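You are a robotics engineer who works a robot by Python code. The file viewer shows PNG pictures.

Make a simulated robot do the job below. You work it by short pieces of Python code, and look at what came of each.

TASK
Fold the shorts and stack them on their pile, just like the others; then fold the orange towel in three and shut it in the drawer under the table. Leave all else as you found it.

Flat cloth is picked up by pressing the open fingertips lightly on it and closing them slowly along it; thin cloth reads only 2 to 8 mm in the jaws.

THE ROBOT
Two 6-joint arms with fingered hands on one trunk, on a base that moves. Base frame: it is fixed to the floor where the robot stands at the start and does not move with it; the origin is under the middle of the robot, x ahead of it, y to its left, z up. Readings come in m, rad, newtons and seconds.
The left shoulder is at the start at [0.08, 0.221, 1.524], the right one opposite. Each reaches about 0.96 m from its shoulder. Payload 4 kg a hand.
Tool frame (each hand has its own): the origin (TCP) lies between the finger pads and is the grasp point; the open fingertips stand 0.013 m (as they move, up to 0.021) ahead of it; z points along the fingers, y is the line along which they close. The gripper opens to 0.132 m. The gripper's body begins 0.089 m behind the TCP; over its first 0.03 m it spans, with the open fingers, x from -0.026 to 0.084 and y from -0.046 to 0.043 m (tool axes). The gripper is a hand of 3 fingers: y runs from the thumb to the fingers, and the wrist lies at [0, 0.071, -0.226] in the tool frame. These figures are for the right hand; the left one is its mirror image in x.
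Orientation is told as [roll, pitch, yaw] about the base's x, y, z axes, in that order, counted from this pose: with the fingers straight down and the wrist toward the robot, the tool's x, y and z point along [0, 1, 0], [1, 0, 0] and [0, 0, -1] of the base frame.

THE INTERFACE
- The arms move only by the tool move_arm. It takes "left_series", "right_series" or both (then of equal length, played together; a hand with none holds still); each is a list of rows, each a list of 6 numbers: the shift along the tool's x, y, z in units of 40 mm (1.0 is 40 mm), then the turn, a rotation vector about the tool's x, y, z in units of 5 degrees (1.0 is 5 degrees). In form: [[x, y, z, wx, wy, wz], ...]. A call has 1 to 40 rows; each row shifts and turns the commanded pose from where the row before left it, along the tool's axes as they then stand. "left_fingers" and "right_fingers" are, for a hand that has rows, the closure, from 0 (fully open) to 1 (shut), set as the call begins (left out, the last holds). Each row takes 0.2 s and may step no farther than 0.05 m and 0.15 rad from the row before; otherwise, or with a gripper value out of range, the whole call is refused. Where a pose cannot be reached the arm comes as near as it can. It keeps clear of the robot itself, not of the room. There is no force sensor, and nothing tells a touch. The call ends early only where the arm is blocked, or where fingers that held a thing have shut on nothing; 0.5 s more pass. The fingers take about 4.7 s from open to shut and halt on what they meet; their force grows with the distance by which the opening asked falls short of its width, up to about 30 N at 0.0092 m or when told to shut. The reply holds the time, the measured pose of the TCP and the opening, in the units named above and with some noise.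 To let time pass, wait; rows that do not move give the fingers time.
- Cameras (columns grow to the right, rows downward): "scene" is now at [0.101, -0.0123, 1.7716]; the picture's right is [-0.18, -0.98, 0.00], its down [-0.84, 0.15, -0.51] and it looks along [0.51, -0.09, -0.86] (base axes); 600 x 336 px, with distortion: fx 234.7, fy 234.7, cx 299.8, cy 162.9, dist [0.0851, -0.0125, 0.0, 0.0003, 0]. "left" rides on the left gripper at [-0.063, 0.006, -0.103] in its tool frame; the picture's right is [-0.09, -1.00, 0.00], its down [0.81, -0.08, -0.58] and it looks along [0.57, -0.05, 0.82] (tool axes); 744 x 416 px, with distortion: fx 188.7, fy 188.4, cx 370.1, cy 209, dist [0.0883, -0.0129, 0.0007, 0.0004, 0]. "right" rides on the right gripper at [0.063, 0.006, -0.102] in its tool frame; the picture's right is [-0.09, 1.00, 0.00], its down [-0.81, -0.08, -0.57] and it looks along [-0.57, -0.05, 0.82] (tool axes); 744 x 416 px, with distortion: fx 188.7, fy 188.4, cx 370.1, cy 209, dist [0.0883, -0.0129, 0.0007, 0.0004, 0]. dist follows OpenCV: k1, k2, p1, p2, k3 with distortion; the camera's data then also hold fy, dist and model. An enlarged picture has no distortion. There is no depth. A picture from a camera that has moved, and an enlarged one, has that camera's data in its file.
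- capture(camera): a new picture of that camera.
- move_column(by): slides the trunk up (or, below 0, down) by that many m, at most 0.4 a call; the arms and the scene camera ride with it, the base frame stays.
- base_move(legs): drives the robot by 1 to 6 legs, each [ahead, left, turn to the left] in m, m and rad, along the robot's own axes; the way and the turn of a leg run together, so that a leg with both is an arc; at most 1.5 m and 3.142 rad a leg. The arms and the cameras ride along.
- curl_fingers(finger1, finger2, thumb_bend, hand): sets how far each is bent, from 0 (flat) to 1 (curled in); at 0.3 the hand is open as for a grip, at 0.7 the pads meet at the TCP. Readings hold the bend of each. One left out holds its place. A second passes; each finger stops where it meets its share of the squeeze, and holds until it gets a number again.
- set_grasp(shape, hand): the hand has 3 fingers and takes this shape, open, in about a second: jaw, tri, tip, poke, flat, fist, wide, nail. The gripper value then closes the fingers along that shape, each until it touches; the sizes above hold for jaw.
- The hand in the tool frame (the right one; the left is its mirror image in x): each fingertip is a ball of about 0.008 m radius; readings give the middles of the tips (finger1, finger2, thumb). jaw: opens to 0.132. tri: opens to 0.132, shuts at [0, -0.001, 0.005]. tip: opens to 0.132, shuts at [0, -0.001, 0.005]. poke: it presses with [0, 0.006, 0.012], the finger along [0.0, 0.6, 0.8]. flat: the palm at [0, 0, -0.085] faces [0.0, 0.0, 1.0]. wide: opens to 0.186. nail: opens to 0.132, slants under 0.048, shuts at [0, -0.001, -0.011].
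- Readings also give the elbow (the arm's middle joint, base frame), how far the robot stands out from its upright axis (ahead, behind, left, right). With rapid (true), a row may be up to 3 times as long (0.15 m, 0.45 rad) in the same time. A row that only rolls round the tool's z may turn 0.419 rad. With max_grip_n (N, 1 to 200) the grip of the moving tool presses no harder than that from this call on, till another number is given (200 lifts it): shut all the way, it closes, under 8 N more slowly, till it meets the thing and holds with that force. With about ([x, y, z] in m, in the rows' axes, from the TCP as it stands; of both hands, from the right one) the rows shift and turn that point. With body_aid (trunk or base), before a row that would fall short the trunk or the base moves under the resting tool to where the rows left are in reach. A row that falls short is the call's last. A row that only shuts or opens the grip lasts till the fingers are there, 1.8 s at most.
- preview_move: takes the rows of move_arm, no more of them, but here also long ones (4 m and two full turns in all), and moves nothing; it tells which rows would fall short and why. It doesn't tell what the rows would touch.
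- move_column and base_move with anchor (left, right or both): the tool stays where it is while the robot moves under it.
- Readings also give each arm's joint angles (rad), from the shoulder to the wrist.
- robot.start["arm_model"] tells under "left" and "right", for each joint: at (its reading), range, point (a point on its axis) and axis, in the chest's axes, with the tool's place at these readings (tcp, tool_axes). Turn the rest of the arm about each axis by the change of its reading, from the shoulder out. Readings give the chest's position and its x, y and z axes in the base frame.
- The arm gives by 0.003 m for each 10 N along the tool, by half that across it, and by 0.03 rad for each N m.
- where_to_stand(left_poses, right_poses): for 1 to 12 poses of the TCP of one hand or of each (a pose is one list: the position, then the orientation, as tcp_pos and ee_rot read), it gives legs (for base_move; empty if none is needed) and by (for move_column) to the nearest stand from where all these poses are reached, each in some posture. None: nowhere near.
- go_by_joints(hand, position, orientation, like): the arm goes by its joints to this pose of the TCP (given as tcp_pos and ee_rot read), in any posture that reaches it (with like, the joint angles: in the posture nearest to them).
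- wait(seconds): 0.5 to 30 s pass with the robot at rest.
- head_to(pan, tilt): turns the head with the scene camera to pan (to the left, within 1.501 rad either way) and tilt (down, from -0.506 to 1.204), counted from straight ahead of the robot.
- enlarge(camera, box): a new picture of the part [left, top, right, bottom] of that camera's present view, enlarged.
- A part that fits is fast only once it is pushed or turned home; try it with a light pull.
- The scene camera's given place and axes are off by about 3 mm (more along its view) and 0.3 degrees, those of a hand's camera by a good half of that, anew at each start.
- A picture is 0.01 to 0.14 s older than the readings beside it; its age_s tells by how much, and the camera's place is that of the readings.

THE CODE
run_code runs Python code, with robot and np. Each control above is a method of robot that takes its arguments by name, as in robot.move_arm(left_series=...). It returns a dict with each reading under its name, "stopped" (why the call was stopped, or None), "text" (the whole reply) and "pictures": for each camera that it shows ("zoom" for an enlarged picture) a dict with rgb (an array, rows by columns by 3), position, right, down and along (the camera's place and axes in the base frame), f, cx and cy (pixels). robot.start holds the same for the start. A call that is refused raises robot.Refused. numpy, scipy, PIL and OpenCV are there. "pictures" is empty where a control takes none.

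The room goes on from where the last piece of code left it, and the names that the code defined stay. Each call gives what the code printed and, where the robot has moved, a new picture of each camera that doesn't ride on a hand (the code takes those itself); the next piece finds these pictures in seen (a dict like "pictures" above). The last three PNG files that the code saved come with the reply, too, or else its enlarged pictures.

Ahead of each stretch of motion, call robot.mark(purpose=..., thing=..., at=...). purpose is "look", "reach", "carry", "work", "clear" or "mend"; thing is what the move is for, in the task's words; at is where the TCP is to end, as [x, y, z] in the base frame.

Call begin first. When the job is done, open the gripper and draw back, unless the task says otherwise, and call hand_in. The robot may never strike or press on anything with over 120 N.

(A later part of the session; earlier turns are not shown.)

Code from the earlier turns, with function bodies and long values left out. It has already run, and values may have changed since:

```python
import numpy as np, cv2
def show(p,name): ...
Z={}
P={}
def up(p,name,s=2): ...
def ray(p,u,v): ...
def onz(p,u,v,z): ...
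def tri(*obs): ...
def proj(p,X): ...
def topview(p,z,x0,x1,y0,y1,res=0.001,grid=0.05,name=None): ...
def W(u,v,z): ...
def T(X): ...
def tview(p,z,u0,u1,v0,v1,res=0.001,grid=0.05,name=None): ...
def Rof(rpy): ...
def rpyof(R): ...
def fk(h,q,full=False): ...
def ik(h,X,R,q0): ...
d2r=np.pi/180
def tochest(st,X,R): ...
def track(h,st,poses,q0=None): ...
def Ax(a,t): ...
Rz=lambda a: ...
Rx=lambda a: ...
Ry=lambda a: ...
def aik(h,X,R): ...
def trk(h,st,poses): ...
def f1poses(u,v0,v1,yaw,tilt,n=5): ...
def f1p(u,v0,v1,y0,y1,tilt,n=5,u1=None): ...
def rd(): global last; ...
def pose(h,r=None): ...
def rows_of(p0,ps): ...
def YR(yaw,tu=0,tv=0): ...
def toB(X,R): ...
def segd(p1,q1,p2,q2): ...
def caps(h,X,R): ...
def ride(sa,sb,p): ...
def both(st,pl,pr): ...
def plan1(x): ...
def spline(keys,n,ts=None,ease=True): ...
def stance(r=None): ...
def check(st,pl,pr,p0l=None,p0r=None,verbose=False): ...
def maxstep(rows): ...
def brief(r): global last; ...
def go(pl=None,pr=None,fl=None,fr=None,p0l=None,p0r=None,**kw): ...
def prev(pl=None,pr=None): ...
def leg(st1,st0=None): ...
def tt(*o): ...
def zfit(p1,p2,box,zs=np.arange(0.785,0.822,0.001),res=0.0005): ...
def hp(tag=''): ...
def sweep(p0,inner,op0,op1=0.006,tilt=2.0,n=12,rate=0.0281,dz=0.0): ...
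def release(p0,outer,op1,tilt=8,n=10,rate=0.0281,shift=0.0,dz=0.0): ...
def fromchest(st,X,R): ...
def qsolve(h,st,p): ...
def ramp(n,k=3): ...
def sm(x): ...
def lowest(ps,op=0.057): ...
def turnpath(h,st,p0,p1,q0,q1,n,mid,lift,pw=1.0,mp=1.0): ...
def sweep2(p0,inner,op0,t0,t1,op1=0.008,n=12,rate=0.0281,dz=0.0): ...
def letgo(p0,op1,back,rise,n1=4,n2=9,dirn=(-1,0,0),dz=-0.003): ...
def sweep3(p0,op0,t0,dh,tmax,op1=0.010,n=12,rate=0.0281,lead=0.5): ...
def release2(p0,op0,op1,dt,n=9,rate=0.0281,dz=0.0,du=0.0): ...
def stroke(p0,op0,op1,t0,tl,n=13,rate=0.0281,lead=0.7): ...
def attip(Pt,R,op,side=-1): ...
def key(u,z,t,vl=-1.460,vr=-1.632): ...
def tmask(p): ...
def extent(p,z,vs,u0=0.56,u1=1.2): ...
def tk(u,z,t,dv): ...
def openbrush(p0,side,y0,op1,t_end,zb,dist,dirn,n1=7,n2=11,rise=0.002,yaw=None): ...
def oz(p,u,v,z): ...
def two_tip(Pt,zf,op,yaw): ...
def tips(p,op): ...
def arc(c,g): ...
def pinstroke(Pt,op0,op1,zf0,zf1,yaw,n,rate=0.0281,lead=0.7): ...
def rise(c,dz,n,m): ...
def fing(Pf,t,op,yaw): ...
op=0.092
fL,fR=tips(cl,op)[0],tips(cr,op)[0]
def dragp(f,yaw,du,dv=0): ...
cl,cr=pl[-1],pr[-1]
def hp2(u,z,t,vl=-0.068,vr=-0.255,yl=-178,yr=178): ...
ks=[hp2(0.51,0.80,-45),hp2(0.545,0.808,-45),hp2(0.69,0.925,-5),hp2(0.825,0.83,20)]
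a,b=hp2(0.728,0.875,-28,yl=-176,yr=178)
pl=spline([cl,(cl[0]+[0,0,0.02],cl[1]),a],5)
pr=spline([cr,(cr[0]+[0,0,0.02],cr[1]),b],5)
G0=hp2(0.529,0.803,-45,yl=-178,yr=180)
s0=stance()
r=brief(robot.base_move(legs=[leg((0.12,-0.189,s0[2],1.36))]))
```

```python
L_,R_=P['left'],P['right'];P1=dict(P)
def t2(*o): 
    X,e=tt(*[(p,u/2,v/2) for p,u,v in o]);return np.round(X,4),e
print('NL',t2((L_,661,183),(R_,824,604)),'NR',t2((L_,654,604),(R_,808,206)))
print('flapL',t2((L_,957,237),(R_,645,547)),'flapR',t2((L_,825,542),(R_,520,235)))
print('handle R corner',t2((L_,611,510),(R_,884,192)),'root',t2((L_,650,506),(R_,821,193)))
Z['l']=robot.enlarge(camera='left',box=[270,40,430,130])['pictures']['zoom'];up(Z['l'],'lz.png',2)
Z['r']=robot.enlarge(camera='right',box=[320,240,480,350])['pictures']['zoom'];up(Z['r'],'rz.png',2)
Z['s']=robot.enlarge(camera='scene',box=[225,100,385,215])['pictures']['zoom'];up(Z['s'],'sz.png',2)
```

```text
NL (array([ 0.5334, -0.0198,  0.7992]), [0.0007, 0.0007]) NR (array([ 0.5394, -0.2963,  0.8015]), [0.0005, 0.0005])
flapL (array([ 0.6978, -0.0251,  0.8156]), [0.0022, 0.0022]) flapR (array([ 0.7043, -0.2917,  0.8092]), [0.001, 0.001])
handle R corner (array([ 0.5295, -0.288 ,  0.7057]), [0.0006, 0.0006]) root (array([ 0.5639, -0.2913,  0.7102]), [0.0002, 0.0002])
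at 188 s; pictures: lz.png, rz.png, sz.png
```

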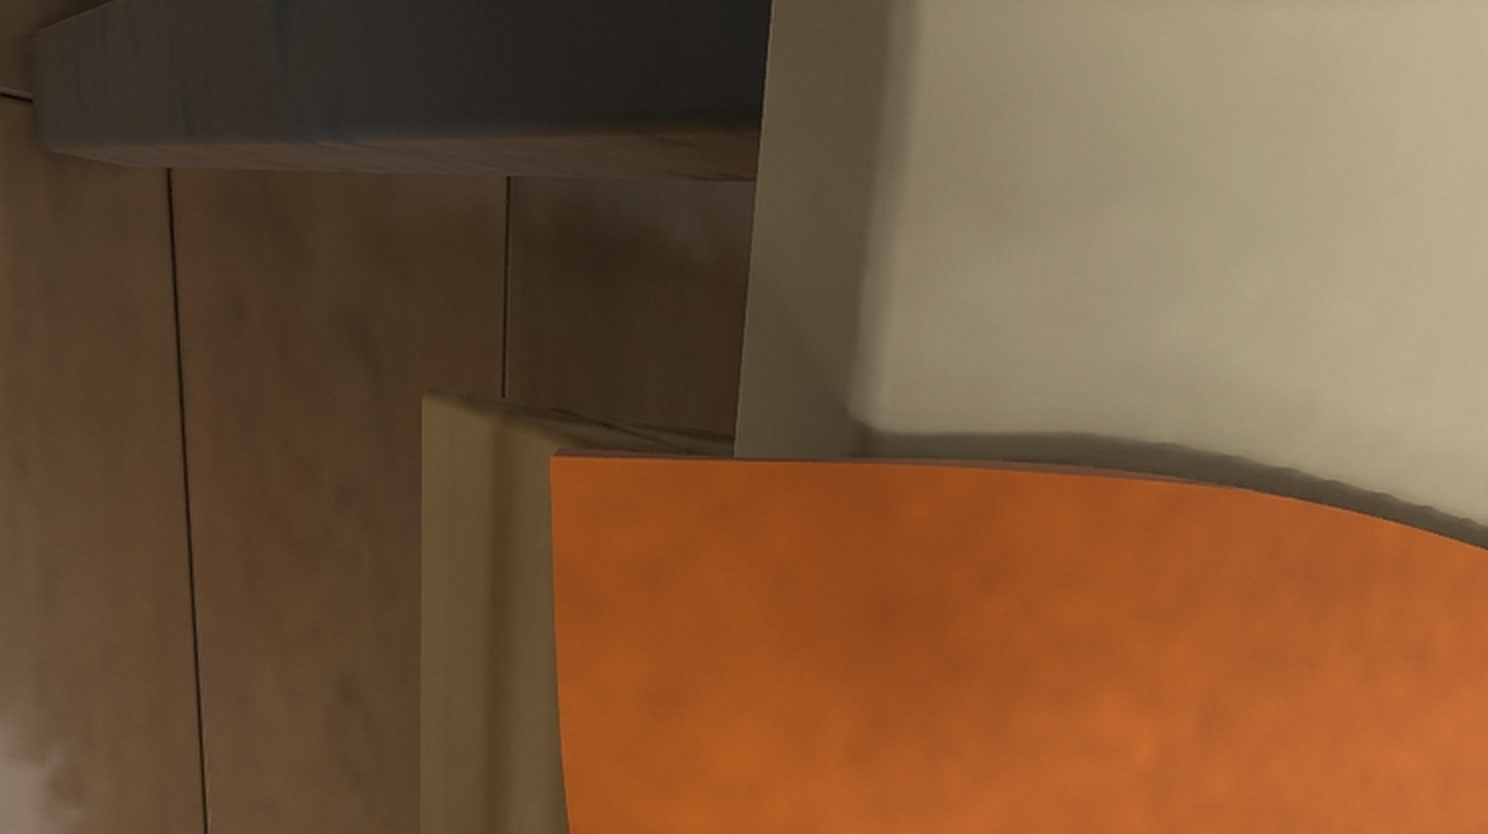

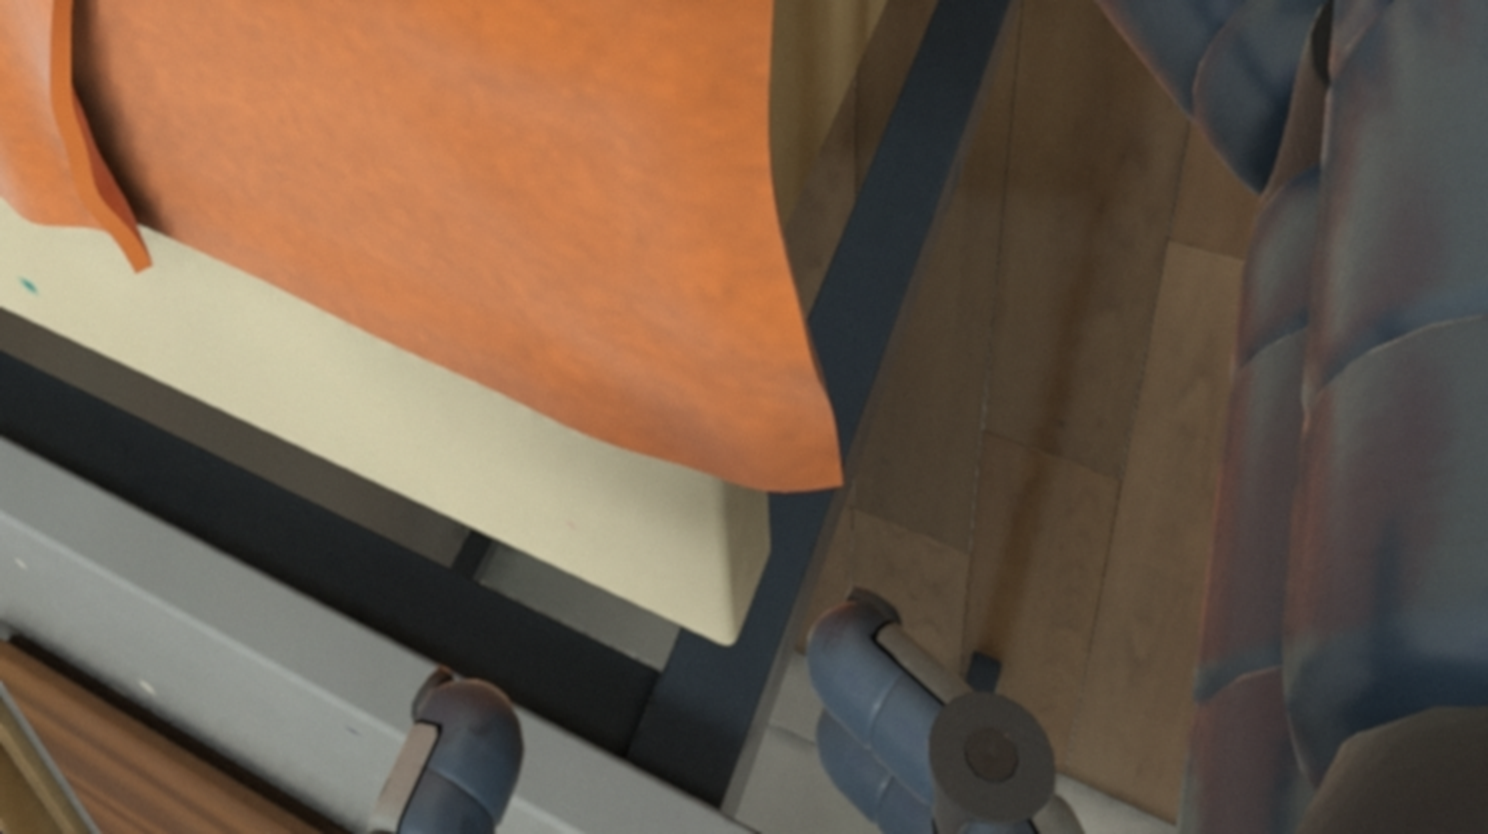

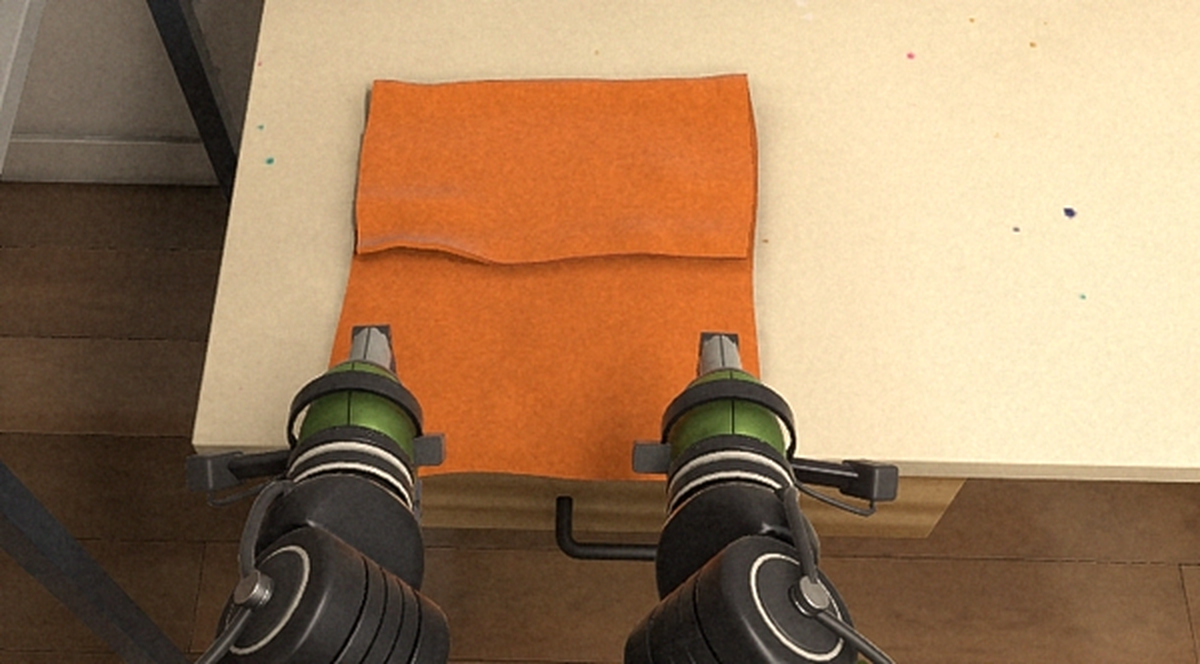

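```python
print('table edge',oz(Z['l'],875,300,0.80),oz(R_,757,150,0.80),'cloth edge',oz(L_,673,330,0.802),oz(L_,677,380,0.802),oz(R_,805,300,0.802),oz(R_,805,380,0.802))
cl,cr=pose('left'),pose('right')
VL,VR=-0.066,-0.252
def fp(u,z,t,op,yl=-178,yr=179): return fing([u,VL,z],t,op,yl),fing([u,VR,z],t,op,yr)
K=[fp(0.510,0.815,-39,0.044),fp(0.516,0.789,-44,0.044),fp(0.534,0.782,-45,0.044)]
pl=spline([cl]+[k[0] for k in K],8);pr=spline([cr]+[k[1] for k in K],8)
check(stance(),pl,pr);print([tips(p,0.044)[:,[0,2]].ravel() for p in pl])
go(pl,pr,p0l=cl,p0r=cr);cl,cr=pl[-1],pr[-1]
hp()
```

```text
table edge [ 0.5602 -0.0052  0.8   ] [ 0.5595 -0.3155  0.8   ] cloth edge [ 0.5407 -0.0756  0.802 ] [ 0.5443 -0.1022  0.802 ] [ 0.5403 -0.2608  0.802 ] [ 0.5411 -0.2204  0.802 ]
margins L,R,gap,torso [0.338 0.378 0.06  0.046] at [0 0 0 5] min elbow [1.9  1.85] max dq [0.19 0.14]
[array([0.5105, 0.8523, 0.5624, 0.8823]), array([0.5093, 0.8449, 0.5601, 0.8768]), array([0.5089, 0.8328, 0.5577, 0.8676]), array([0.5095, 0.82  , 0.5563, 0.8575]), array([0.5113, 0.8056, 0.5559, 0.8457]), array([0.5152, 0.7907, 0.5579, 0.8329]), array([0.5249, 0.7844, 0.5668, 0.8273]), array([0.534 , 0.782 , 0.5757, 0.8251])]
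t 189.6 stopped None stance [ 0.121 -0.189  1.276  1.36 ]
  left [ 0.5526 -0.0652  0.8062] [  -0.1   45.  -178.3] open 0.044 bend [0.57, 0.57, 0.57] tips [[-0.0121, 0.0294, 0.0048], [0.0122, 0.0301, 0.0049], [0.0003, -0.0308, 0.0044]]
  right [ 0.5524 -0.2521  0.806 ] [  0.   44.8 179. ] open 0.0435 bend [0.56, 0.56, 0.57] tips [[0.0119, 0.0304, 0.0052], [-0.0117, 0.0297, 0.0047], [-0.0005, -0.0314, 0.0037]]
at 190 s; pictures: scene, l.png, r.png
```

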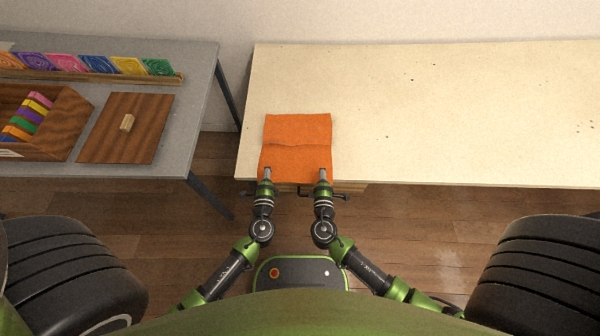

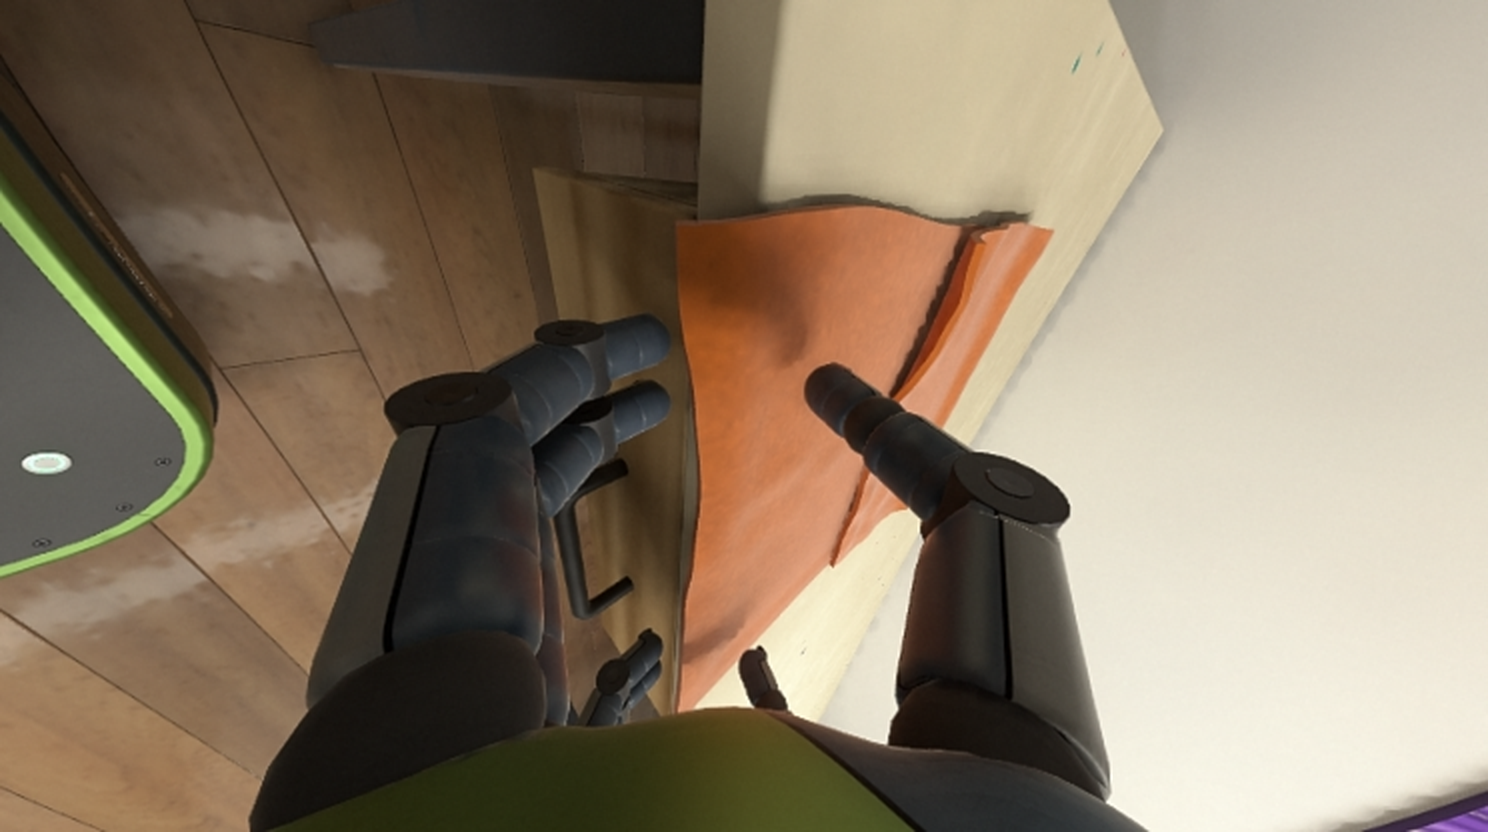

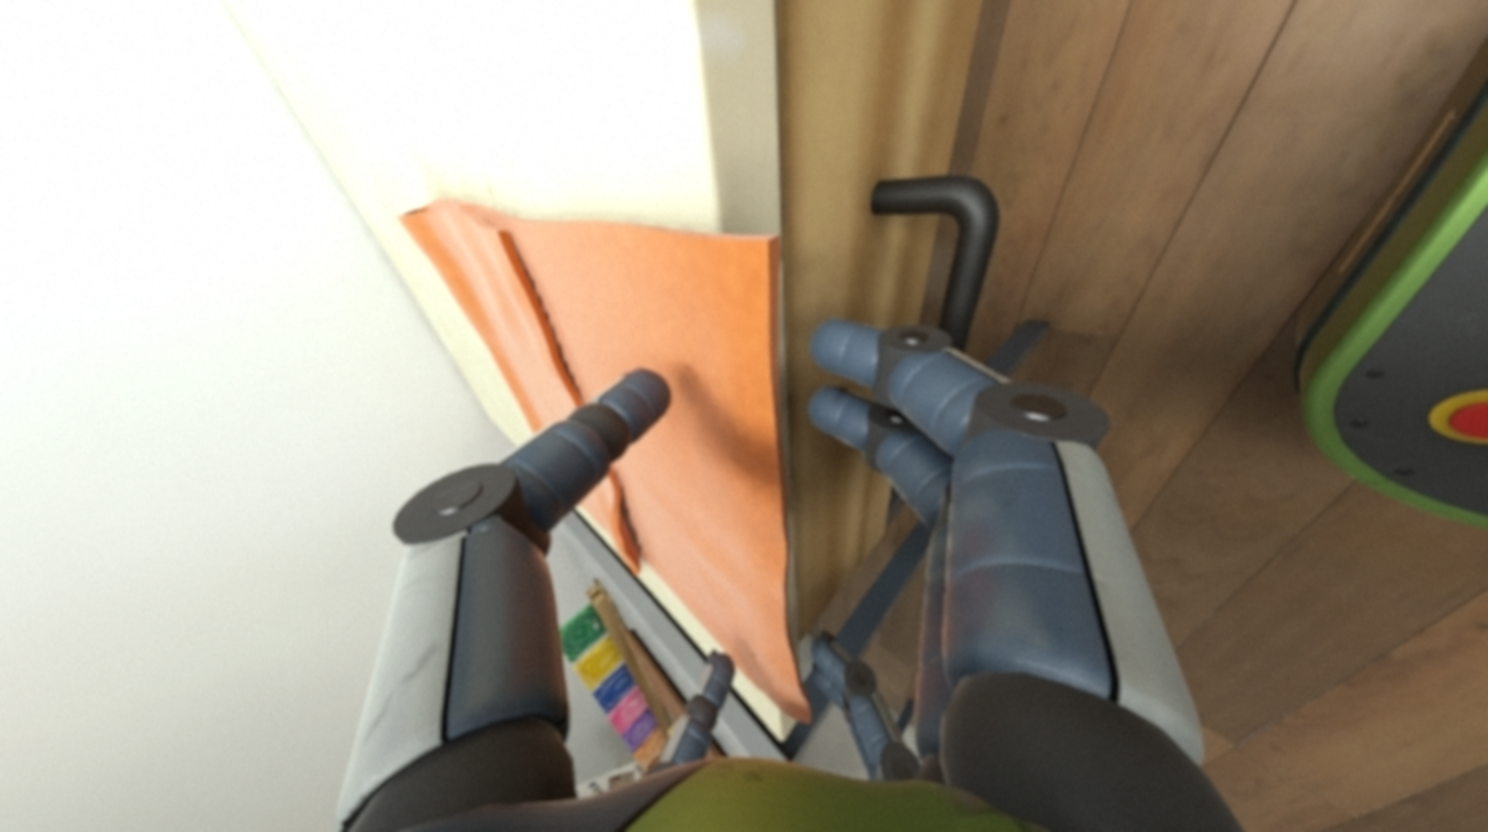

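```python
P2=dict(P)
U=[0.540,0.5445,0.546,0.5465,0.547,0.547,0.547,0.547,0.547];Zs=[0.7835,0.787,0.7915,0.796,0.7995,0.802,0.803,0.803,0.803]
pl=[];pr=[]
for i,(u,z) in enumerate(zip(U,Zs)):
    op=max(0.044-0.0281*0.2*(i+1.5),0.003);a,b=fp(u,z,-45,op);pl.append(a);pr.append(b);print(op,tips(a,op)[:,[0,2]].ravel())
go(pl,pr,1.0,1.0,p0l=cl,p0r=cr);cl,cr=pl[-1],pr[-1]
hp()
```

```text
0.03557 [0.54   0.7835 0.5757 0.8207]
0.029949999999999997 [0.5445 0.787  0.5763 0.8202]
0.024329999999999997 [0.546  0.7915 0.5738 0.8207]
0.018709999999999997 [0.5465 0.796  0.5703 0.8213]
0.013089999999999997 [0.547  0.7995 0.5669 0.8208]
0.0074699999999999975 [0.547  0.802  0.5629 0.8193]
0.003 [0.547  0.803  0.5597 0.8171]
0.003 [0.547  0.803  0.5597 0.8171]
0.003 [0.547  0.803  0.5597 0.8171]
t 192.0 stopped None stance [ 0.121 -0.189  1.276  1.36 ]
  left [ 0.551  -0.0659  0.8129] [   0.    45.  -178.2] open 0.0 bend [0.71, 0.71, 0.7] tips [[-0.0121, 0.0059, 0.0057], [0.0116, 0.0048, 0.0055], [0.0001, -0.011, 0.0052]]
  right [ 0.5509 -0.2517  0.8126] [  0.   44.8 178.9] open 0.0 bend [0.71, 0.71, 0.7] tips [[0.0121, 0.0047, 0.0063], [-0.0123, 0.004, 0.0068], [-0.0007, -0.0079, 0.0044]]
at 193 s; pictures: scene, l.png, r.png
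```

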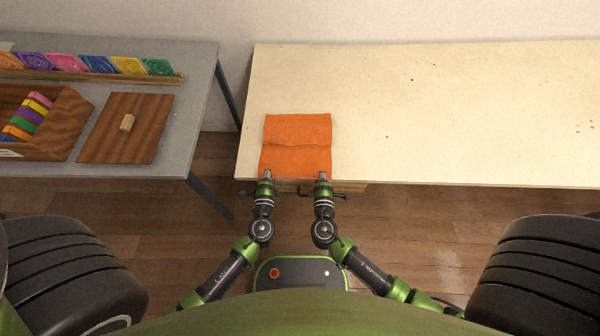

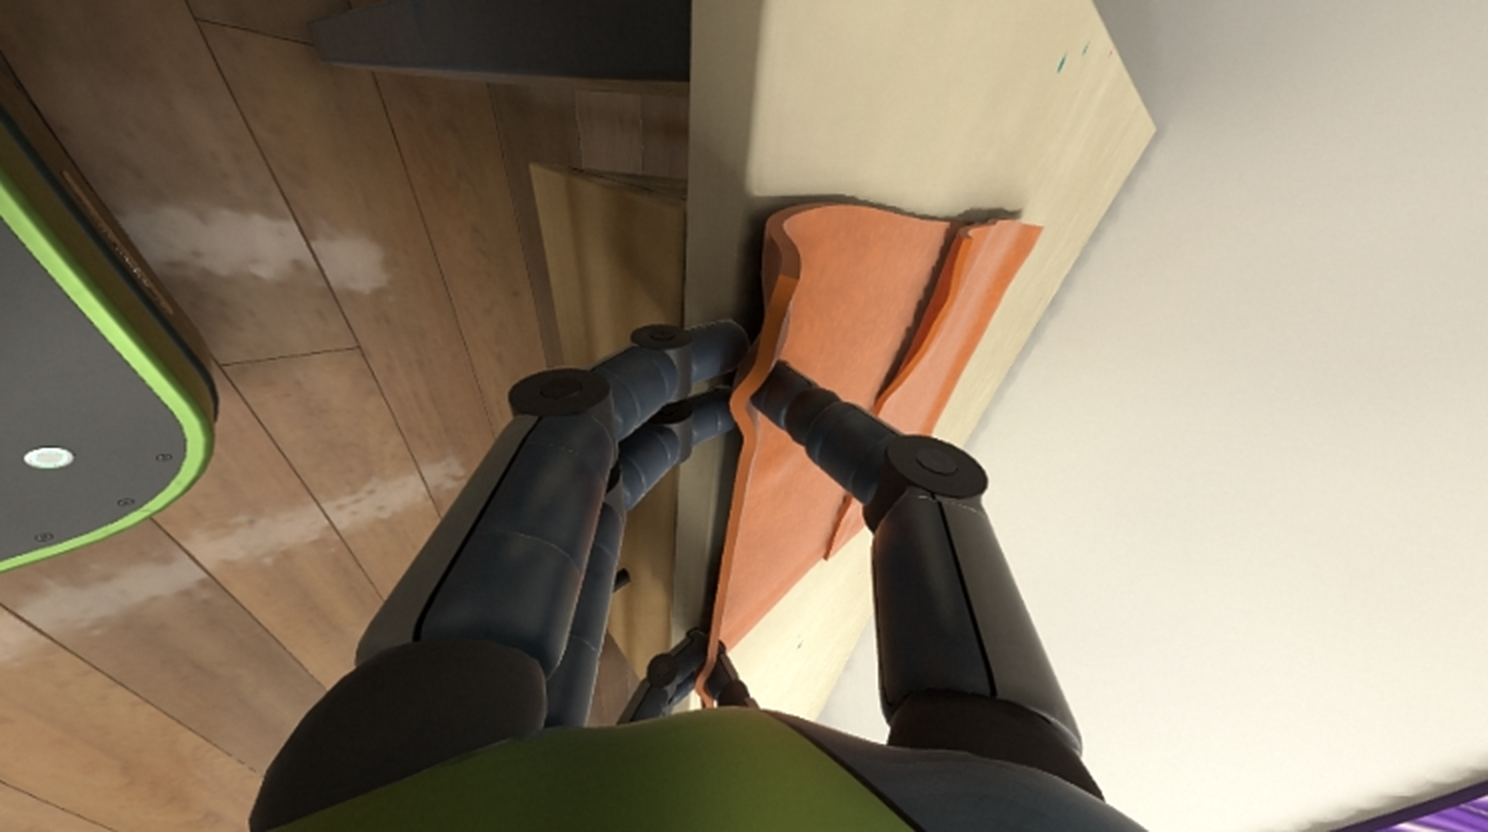

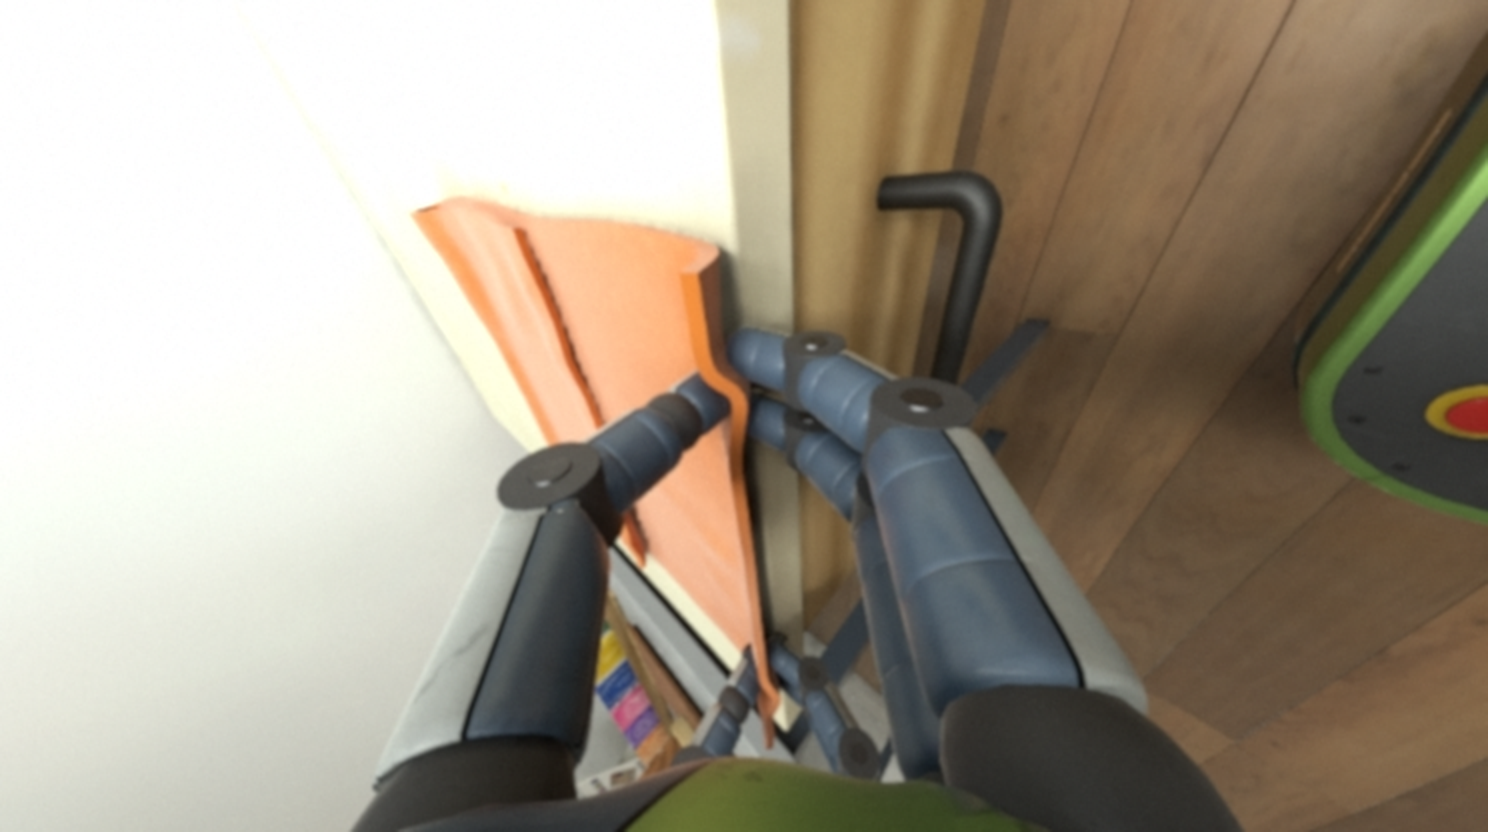

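```python
def fk2(u,z,t,dv,du=0.0,yl=-175,yr=179): return (np.array([u-du,VL+dv,z]),YR(yl)@Rx(-t*d2r)),(np.array([u+du,VR+dv,z]),YR(yr)@Rx(-t*d2r))
K=[fk2(0.556,0.845,-40,0,yl=-178),fk2(0.59,0.888,-28,-0.001,yl=-177),fk2(0.64,0.917,-15,-0.002,yl=-176),fk2(0.70,0.925,-3,-0.003,0.001),fk2(0.76,0.910,8,-0.004,0.002),fk2(0.803,0.875,16,-0.005,0.003)]
pl=spline([cl]+[k[0] for k in K],20);pr=spline([cr]+[k[1] for k in K],20)
check(stance(),pl,pr);prev(pl,pr)
robot.mark(purpose='work',thing='orange towel',at=list(W(0.825,-0.07,0.83)))
go(pl,pr,p0l=cl,p0r=cr);cl,cr=pl[-1],pr[-1]
hp()
Z['s']=robot.enlarge(camera='scene',box=[225,80,385,195])['pictures']['zoom'];up(Z['s'],'sz.png',2)
```

```text
margins L,R,gap,torso [0.124 0.132 0.064 0.052] at [17 19  6  0] min elbow [1.04 1.  ] max dq [0.24 0.19]
L step (np.float64(0.02), np.float64(0.066))
R step (np.float64(0.021), np.float64(0.067))
['every row is in reach', 'left fingertips at the last pose, as now bent (base frame): [[0.79, 0.085, 0.871], [0.796, 0.062, 0.871], [0.809, 0.078, 0.868]]']
t 200.4 stopped None stance [ 0.125 -0.189  1.276  1.36 ]
  left [ 0.8013 -0.0716  0.8737] [   0.2  -16.1 -175.2] open 0.0 bend [0.71, 0.71, 0.69] tips [[-0.012, 0.0036, 0.006], [0.0118, 0.0066, 0.0062], [-0.0009, -0.0088, 0.0025]]
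  right [ 0.8077 -0.2568  0.8738] [  0.1 -16.  179.2] open 0.0 bend [0.71, 0.71, 0.7] tips [[0.0126, 0.0049, 0.0049], [-0.0127, 0.0055, 0.0056], [0.0004, -0.0052, 0.004]]
at 200 s; pictures: scene, l.png, r.png, sz.png
```

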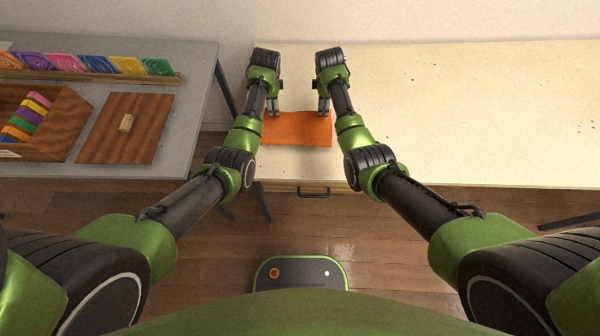

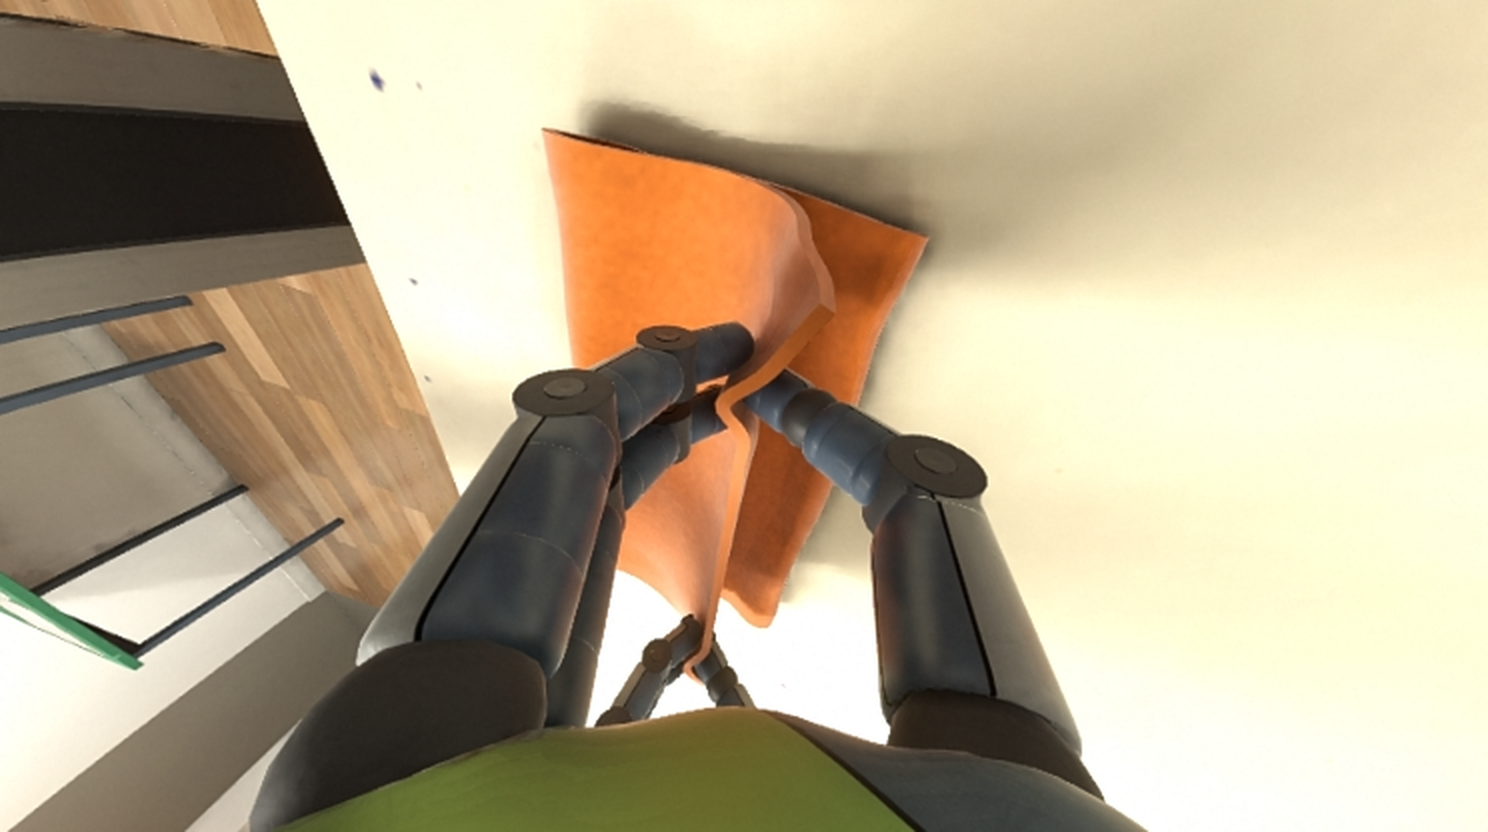

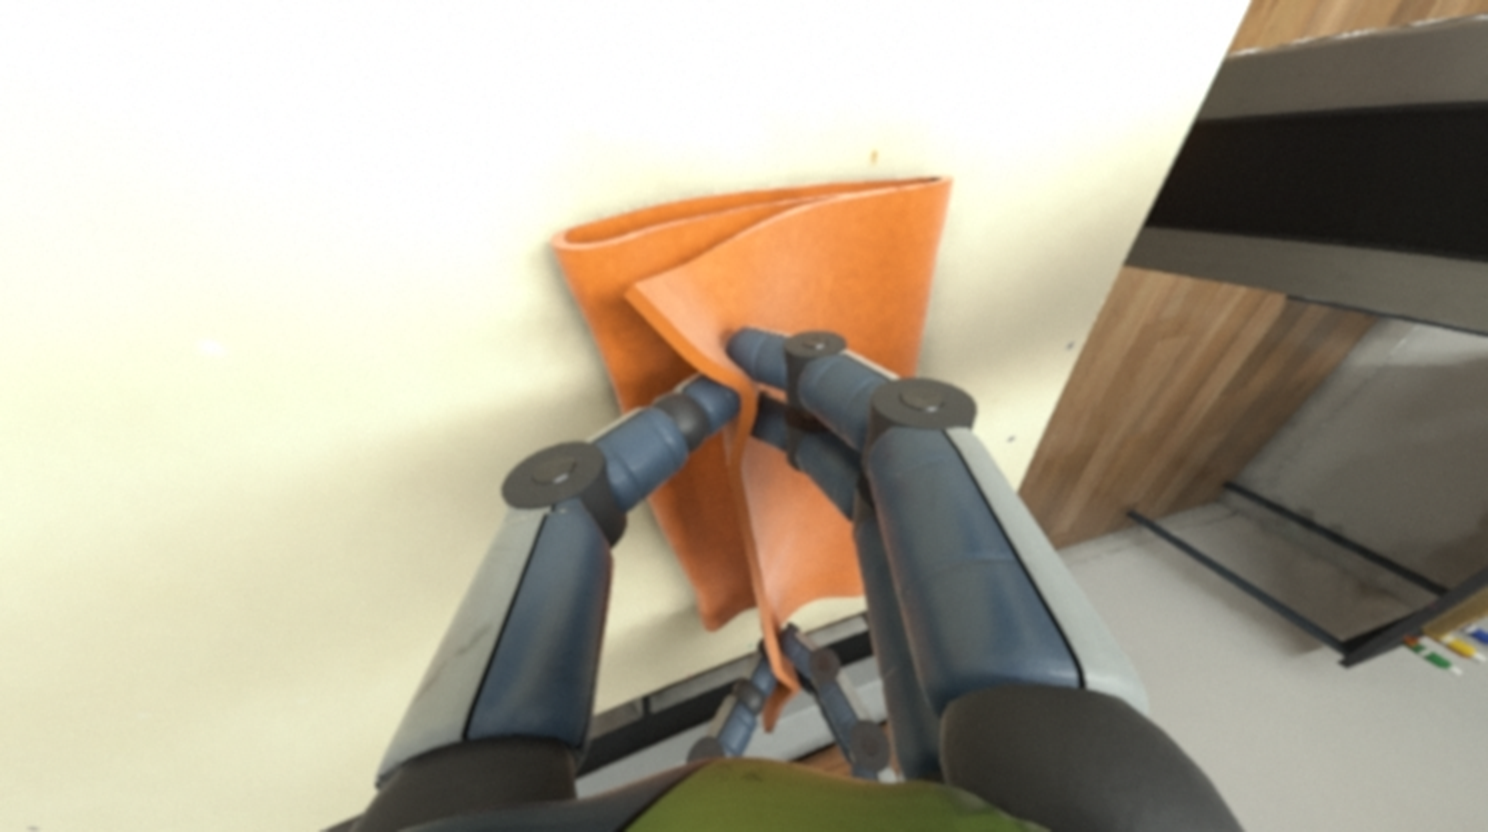

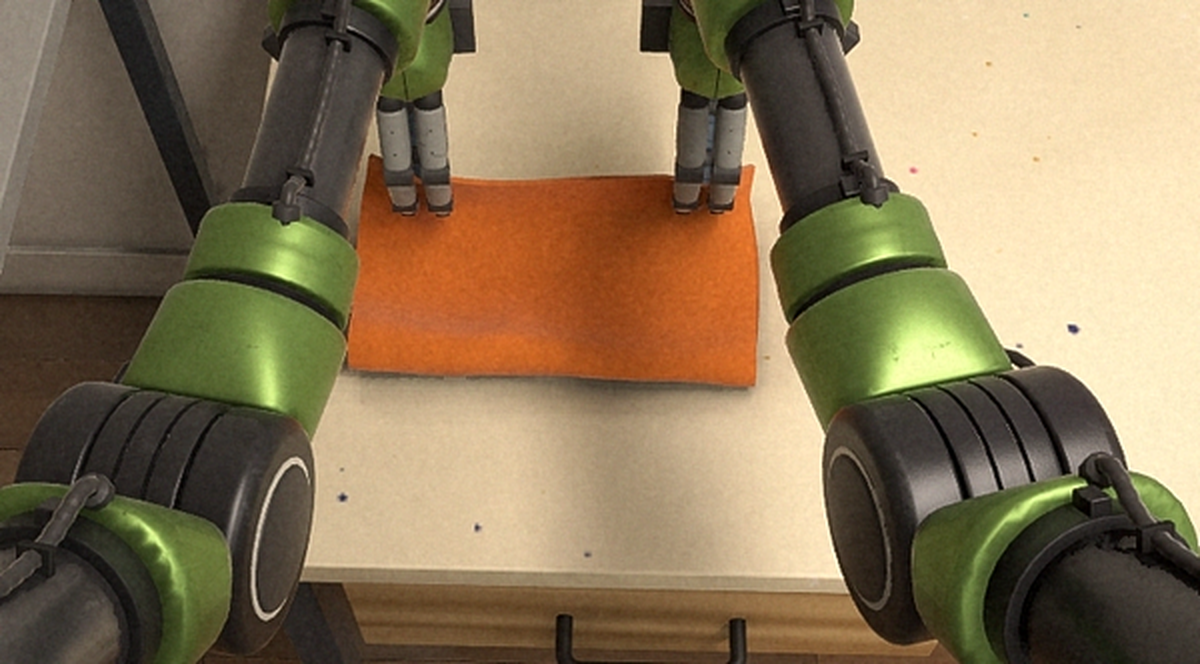

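```python
L_,R_=P['left'],P['right']
print('A left',oz(L_,543,130,0.813),'A right',oz(R_,952,180,0.813),'B left',oz(L_,928,238,0.81),'B right',oz(R_,552,243,0.81))
print('N left',t2((L_,833,308),(R_,770,730)),'B l',t2((L_,928,238),(R_,710,630)),'B r',t2((L_,767,626),(R_,552,243)))
print('scene A',oz(Z['s'],348,368,0.813),oz(Z['s'],550,376,0.813),oz(Z['s'],755,386,0.813))
print('N r',t2((Z['s'],752,166),(R_,630,290)))
```

```text
A left [ 0.6959 -0.0234  0.813 ] A right [ 0.6934 -0.295   0.813 ] B left [ 0.8458 -0.0271  0.81  ] B right [ 0.8551 -0.2966  0.81  ]
N left (array([ 0.8198, -0.0338,  0.8891]), [0.0012, 0.0012]) B l (array([ 0.8428, -0.026 ,  0.8199]), [0.0014, 0.0014]) B r (array([ 0.8514, -0.2979,  0.8196]), [0.0023, 0.0023])
scene A [ 0.696  -0.0249  0.813 ] [ 0.693  -0.1615  0.813 ] [ 0.6885 -0.2991  0.813 ]
N r (array([ 0.8309, -0.2937,  0.8682]), [0.0024, 0.0024])
at 200 s; pictures: none, as the robot has not moved
```

```python
K=[fk2(0.820,0.853,20,-0.004,0.003),fk2(0.828,0.836,22,-0.004,0.003)]
pl=spline([cl]+[k[0] for k in K],5);pr=spline([cr]+[k[1] for k in K],5)
check(stance(),pl,pr);print(tips(pl[-1],0.002))
go(pl,pr,p0l=cl,p0r=cr);cl,cr=pl[-1],pr[-1]
pl=release2(cl,0.0,0.034,24,n=7,dz=0.0);pr=release2(cr,0.0,0.034,24,n=7,dz=0.0)
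check(stance(),pl,pr);print([tips(p,min(0.034,0.0056*(i+1)))[:,[0,2]].ravel() for i,p in enumerate(pl)])
robot.mark(purpose='clear',thing='orange towel',at=list(W(*pl[-1][0])))
go(pl,pr,0.74,0.74,p0l=cl,p0r=cr);cl,cr=pl[-1],pr[-1]
hp()
```

```text
margins L,R,gap,torso [ 0.124 -0.109 -1.    -1.   ] at [1 4 4 4] min elbow [0.44 0.46] max dq [0.19 0.21]
[[ 0.8148 -0.0709  0.8347]
 [ 0.8318 -0.0694  0.8289]]
t 202.2 stopped None stance [ 0.126 -0.189  1.276  1.362]
  left [ 0.8279 -0.0709  0.8345] [  -0.3  -22.1 -175.2] open 0.0 bend [0.71, 0.71, 0.69] tips [[-0.012, 0.0036, 0.006], [0.0118, 0.0066, 0.0062], [-0.0009, -0.0088, 0.0025]]
  right [ 0.8347 -0.2555  0.8357] [  0.2 -21.7 179.2] open 0.0 bend [0.71, 0.71, 0.7] tips [[0.0126, 0.0049, 0.0049], [-0.0127, 0.0055, 0.0056], [0.0004, -0.0052, 0.004]]
margins L,R,gap,torso [0.138 0.149 0.07  0.196] at [0 0 5 5] min elbow [0.62 0.54] max dq [0.14 0.17]
[array([0.8176, 0.8336, 0.8384, 0.8279]), array([0.8176, 0.8336, 0.8441, 0.828 ]), array([0.8176, 0.8336, 0.85  , 0.8289]), array([0.8176, 0.8336, 0.8558, 0.8306]), array([0.8176, 0.8336, 0.8615, 0.8331]), array([0.8177, 0.8336, 0.867 , 0.8363]), array([0.8176, 0.8336, 0.8673, 0.8364])]
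t 204.1 stopped None stance [ 0.125 -0.189  1.276  1.359]
  left [ 0.8435 -0.0688  0.8389] [   0.1    1.8 -175.1] open 0.0363 bend [0.6, 0.59, 0.59] tips [[-0.0117, 0.0248, 0.005], [0.0121, 0.0264, 0.0057], [0.0005, -0.0263, 0.0048]]
  right [ 0.8488 -0.2562  0.8396] [ -0.2   2.1 179.3] open 0.0344 bend [0.6, 0.6, 0.6] tips [[0.0121, 0.0252, 0.0045], [-0.0123, 0.0259, 0.0039], [-0.0003, -0.026, 0.004]]
at 204 s; pictures: scene, l.png, r.png
```

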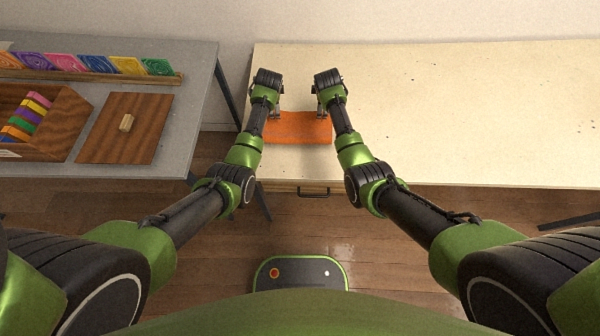

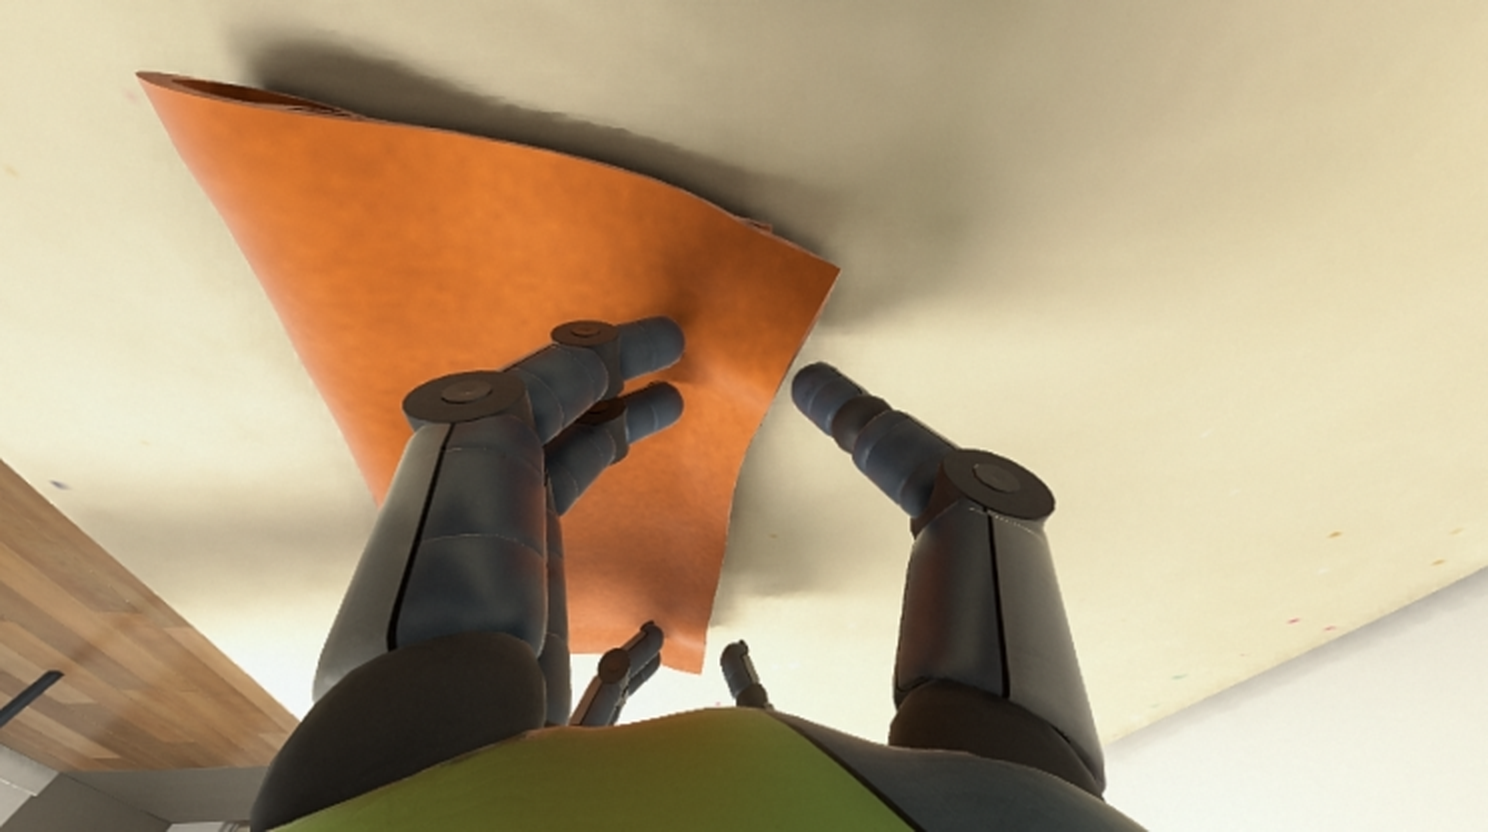

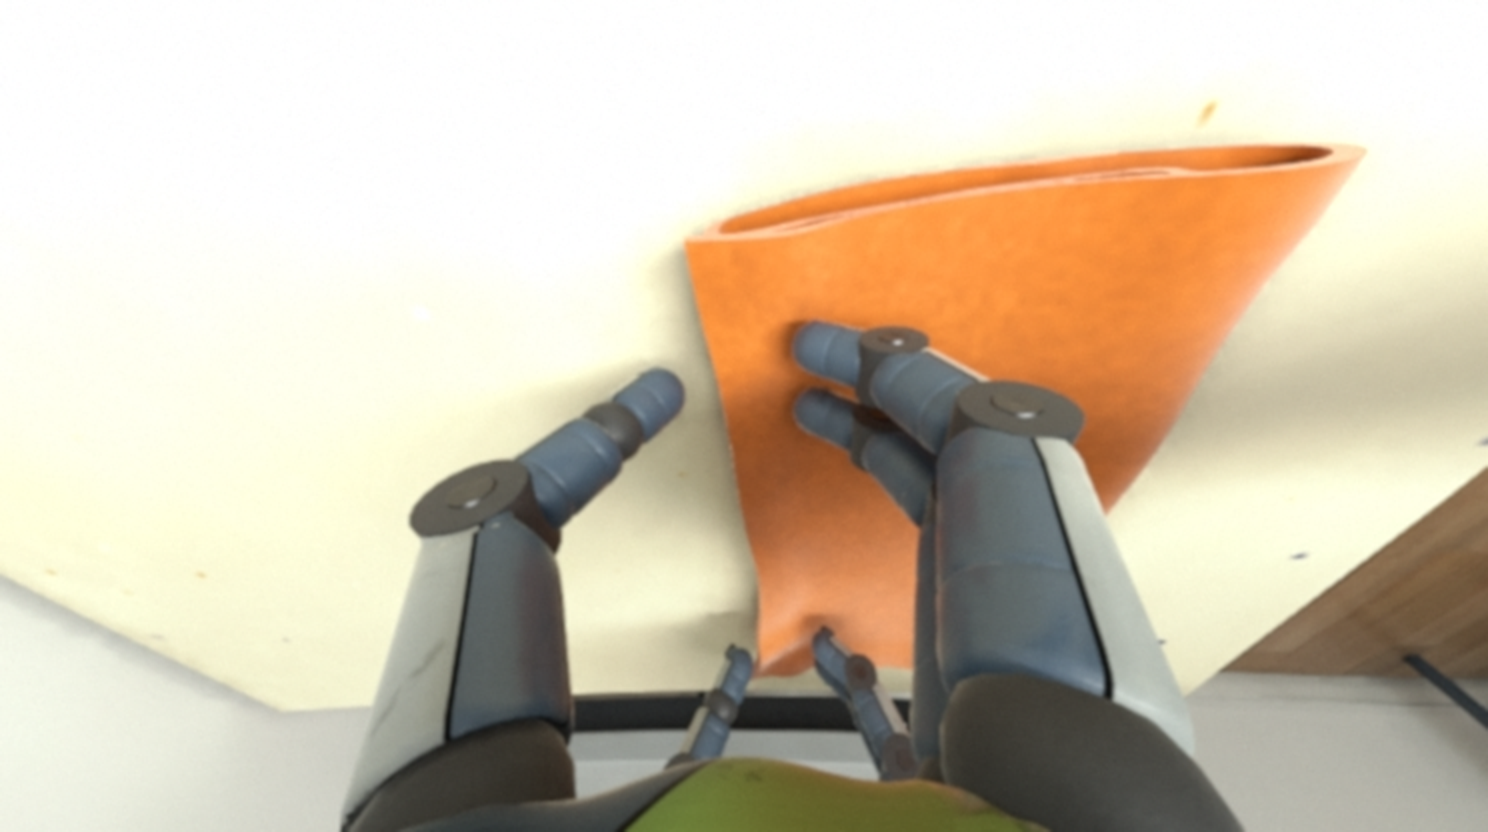

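```python
L_,R_=P['left'],P['right']
print('N left',t2((L_,840,268),(R_,757,675)),'N right',t2((L_,700,672),(R_,686,240)),'B left',oz(L_,772,228,0.81))
print('A left',oz(L_,137,75,0.815),'A right',oz(R_,1365,152,0.815))
Z['s']=robot.enlarge(camera='scene',box=[245,165,385,225])['pictures']['zoom'];up(Z['s'],'sz.png',2)
Z['r']=robot.enlarge(camera='right',box=[520,50,700,130])['pictures']['zoom'];up(Z['r'],'rz.png',2)
Z['l']=robot.enlarge(camera='left',box=[55,20,235,100])['pictures']['zoom'];up(Z['l'],'lz.png',2)
L2,R2,L1,R1=P2['left'],P2['right'],P1['left'],P1['right']
print('handle right corner',t2((L2,583,611),(R2,978,198),(R1,884,192)),'right root',t2((L2,628,583),(R2,878,197),(R1,821,193)))
print('drawer BL',t2((L2,533,167),(L1,633,168)))
```

```text
N left (array([ 0.8638, -0.0297,  0.8297]), [0.0021, 0.0021]) N right (array([ 0.8593, -0.2982,  0.8247]), [0.0007, 0.0007]) B left [ 0.8477 -0.026   0.81  ]
A left [ 0.7016 -0.0238  0.815 ] A right [ 0.6946 -0.2949  0.815 ]
handle right corner (array([ 0.529 , -0.2886,  0.7065]), [0.0004, 0.0006, 0.001]) right root (array([ 0.5644, -0.2911,  0.7076]), [0.0009, 0.0004, 0.0005])
drawer BL (array([ 0.568 , -0.0234,  0.6393]), [0.0003, 0.0003])
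at 204 s; pictures: sz.png, rz.png, lz.png
```

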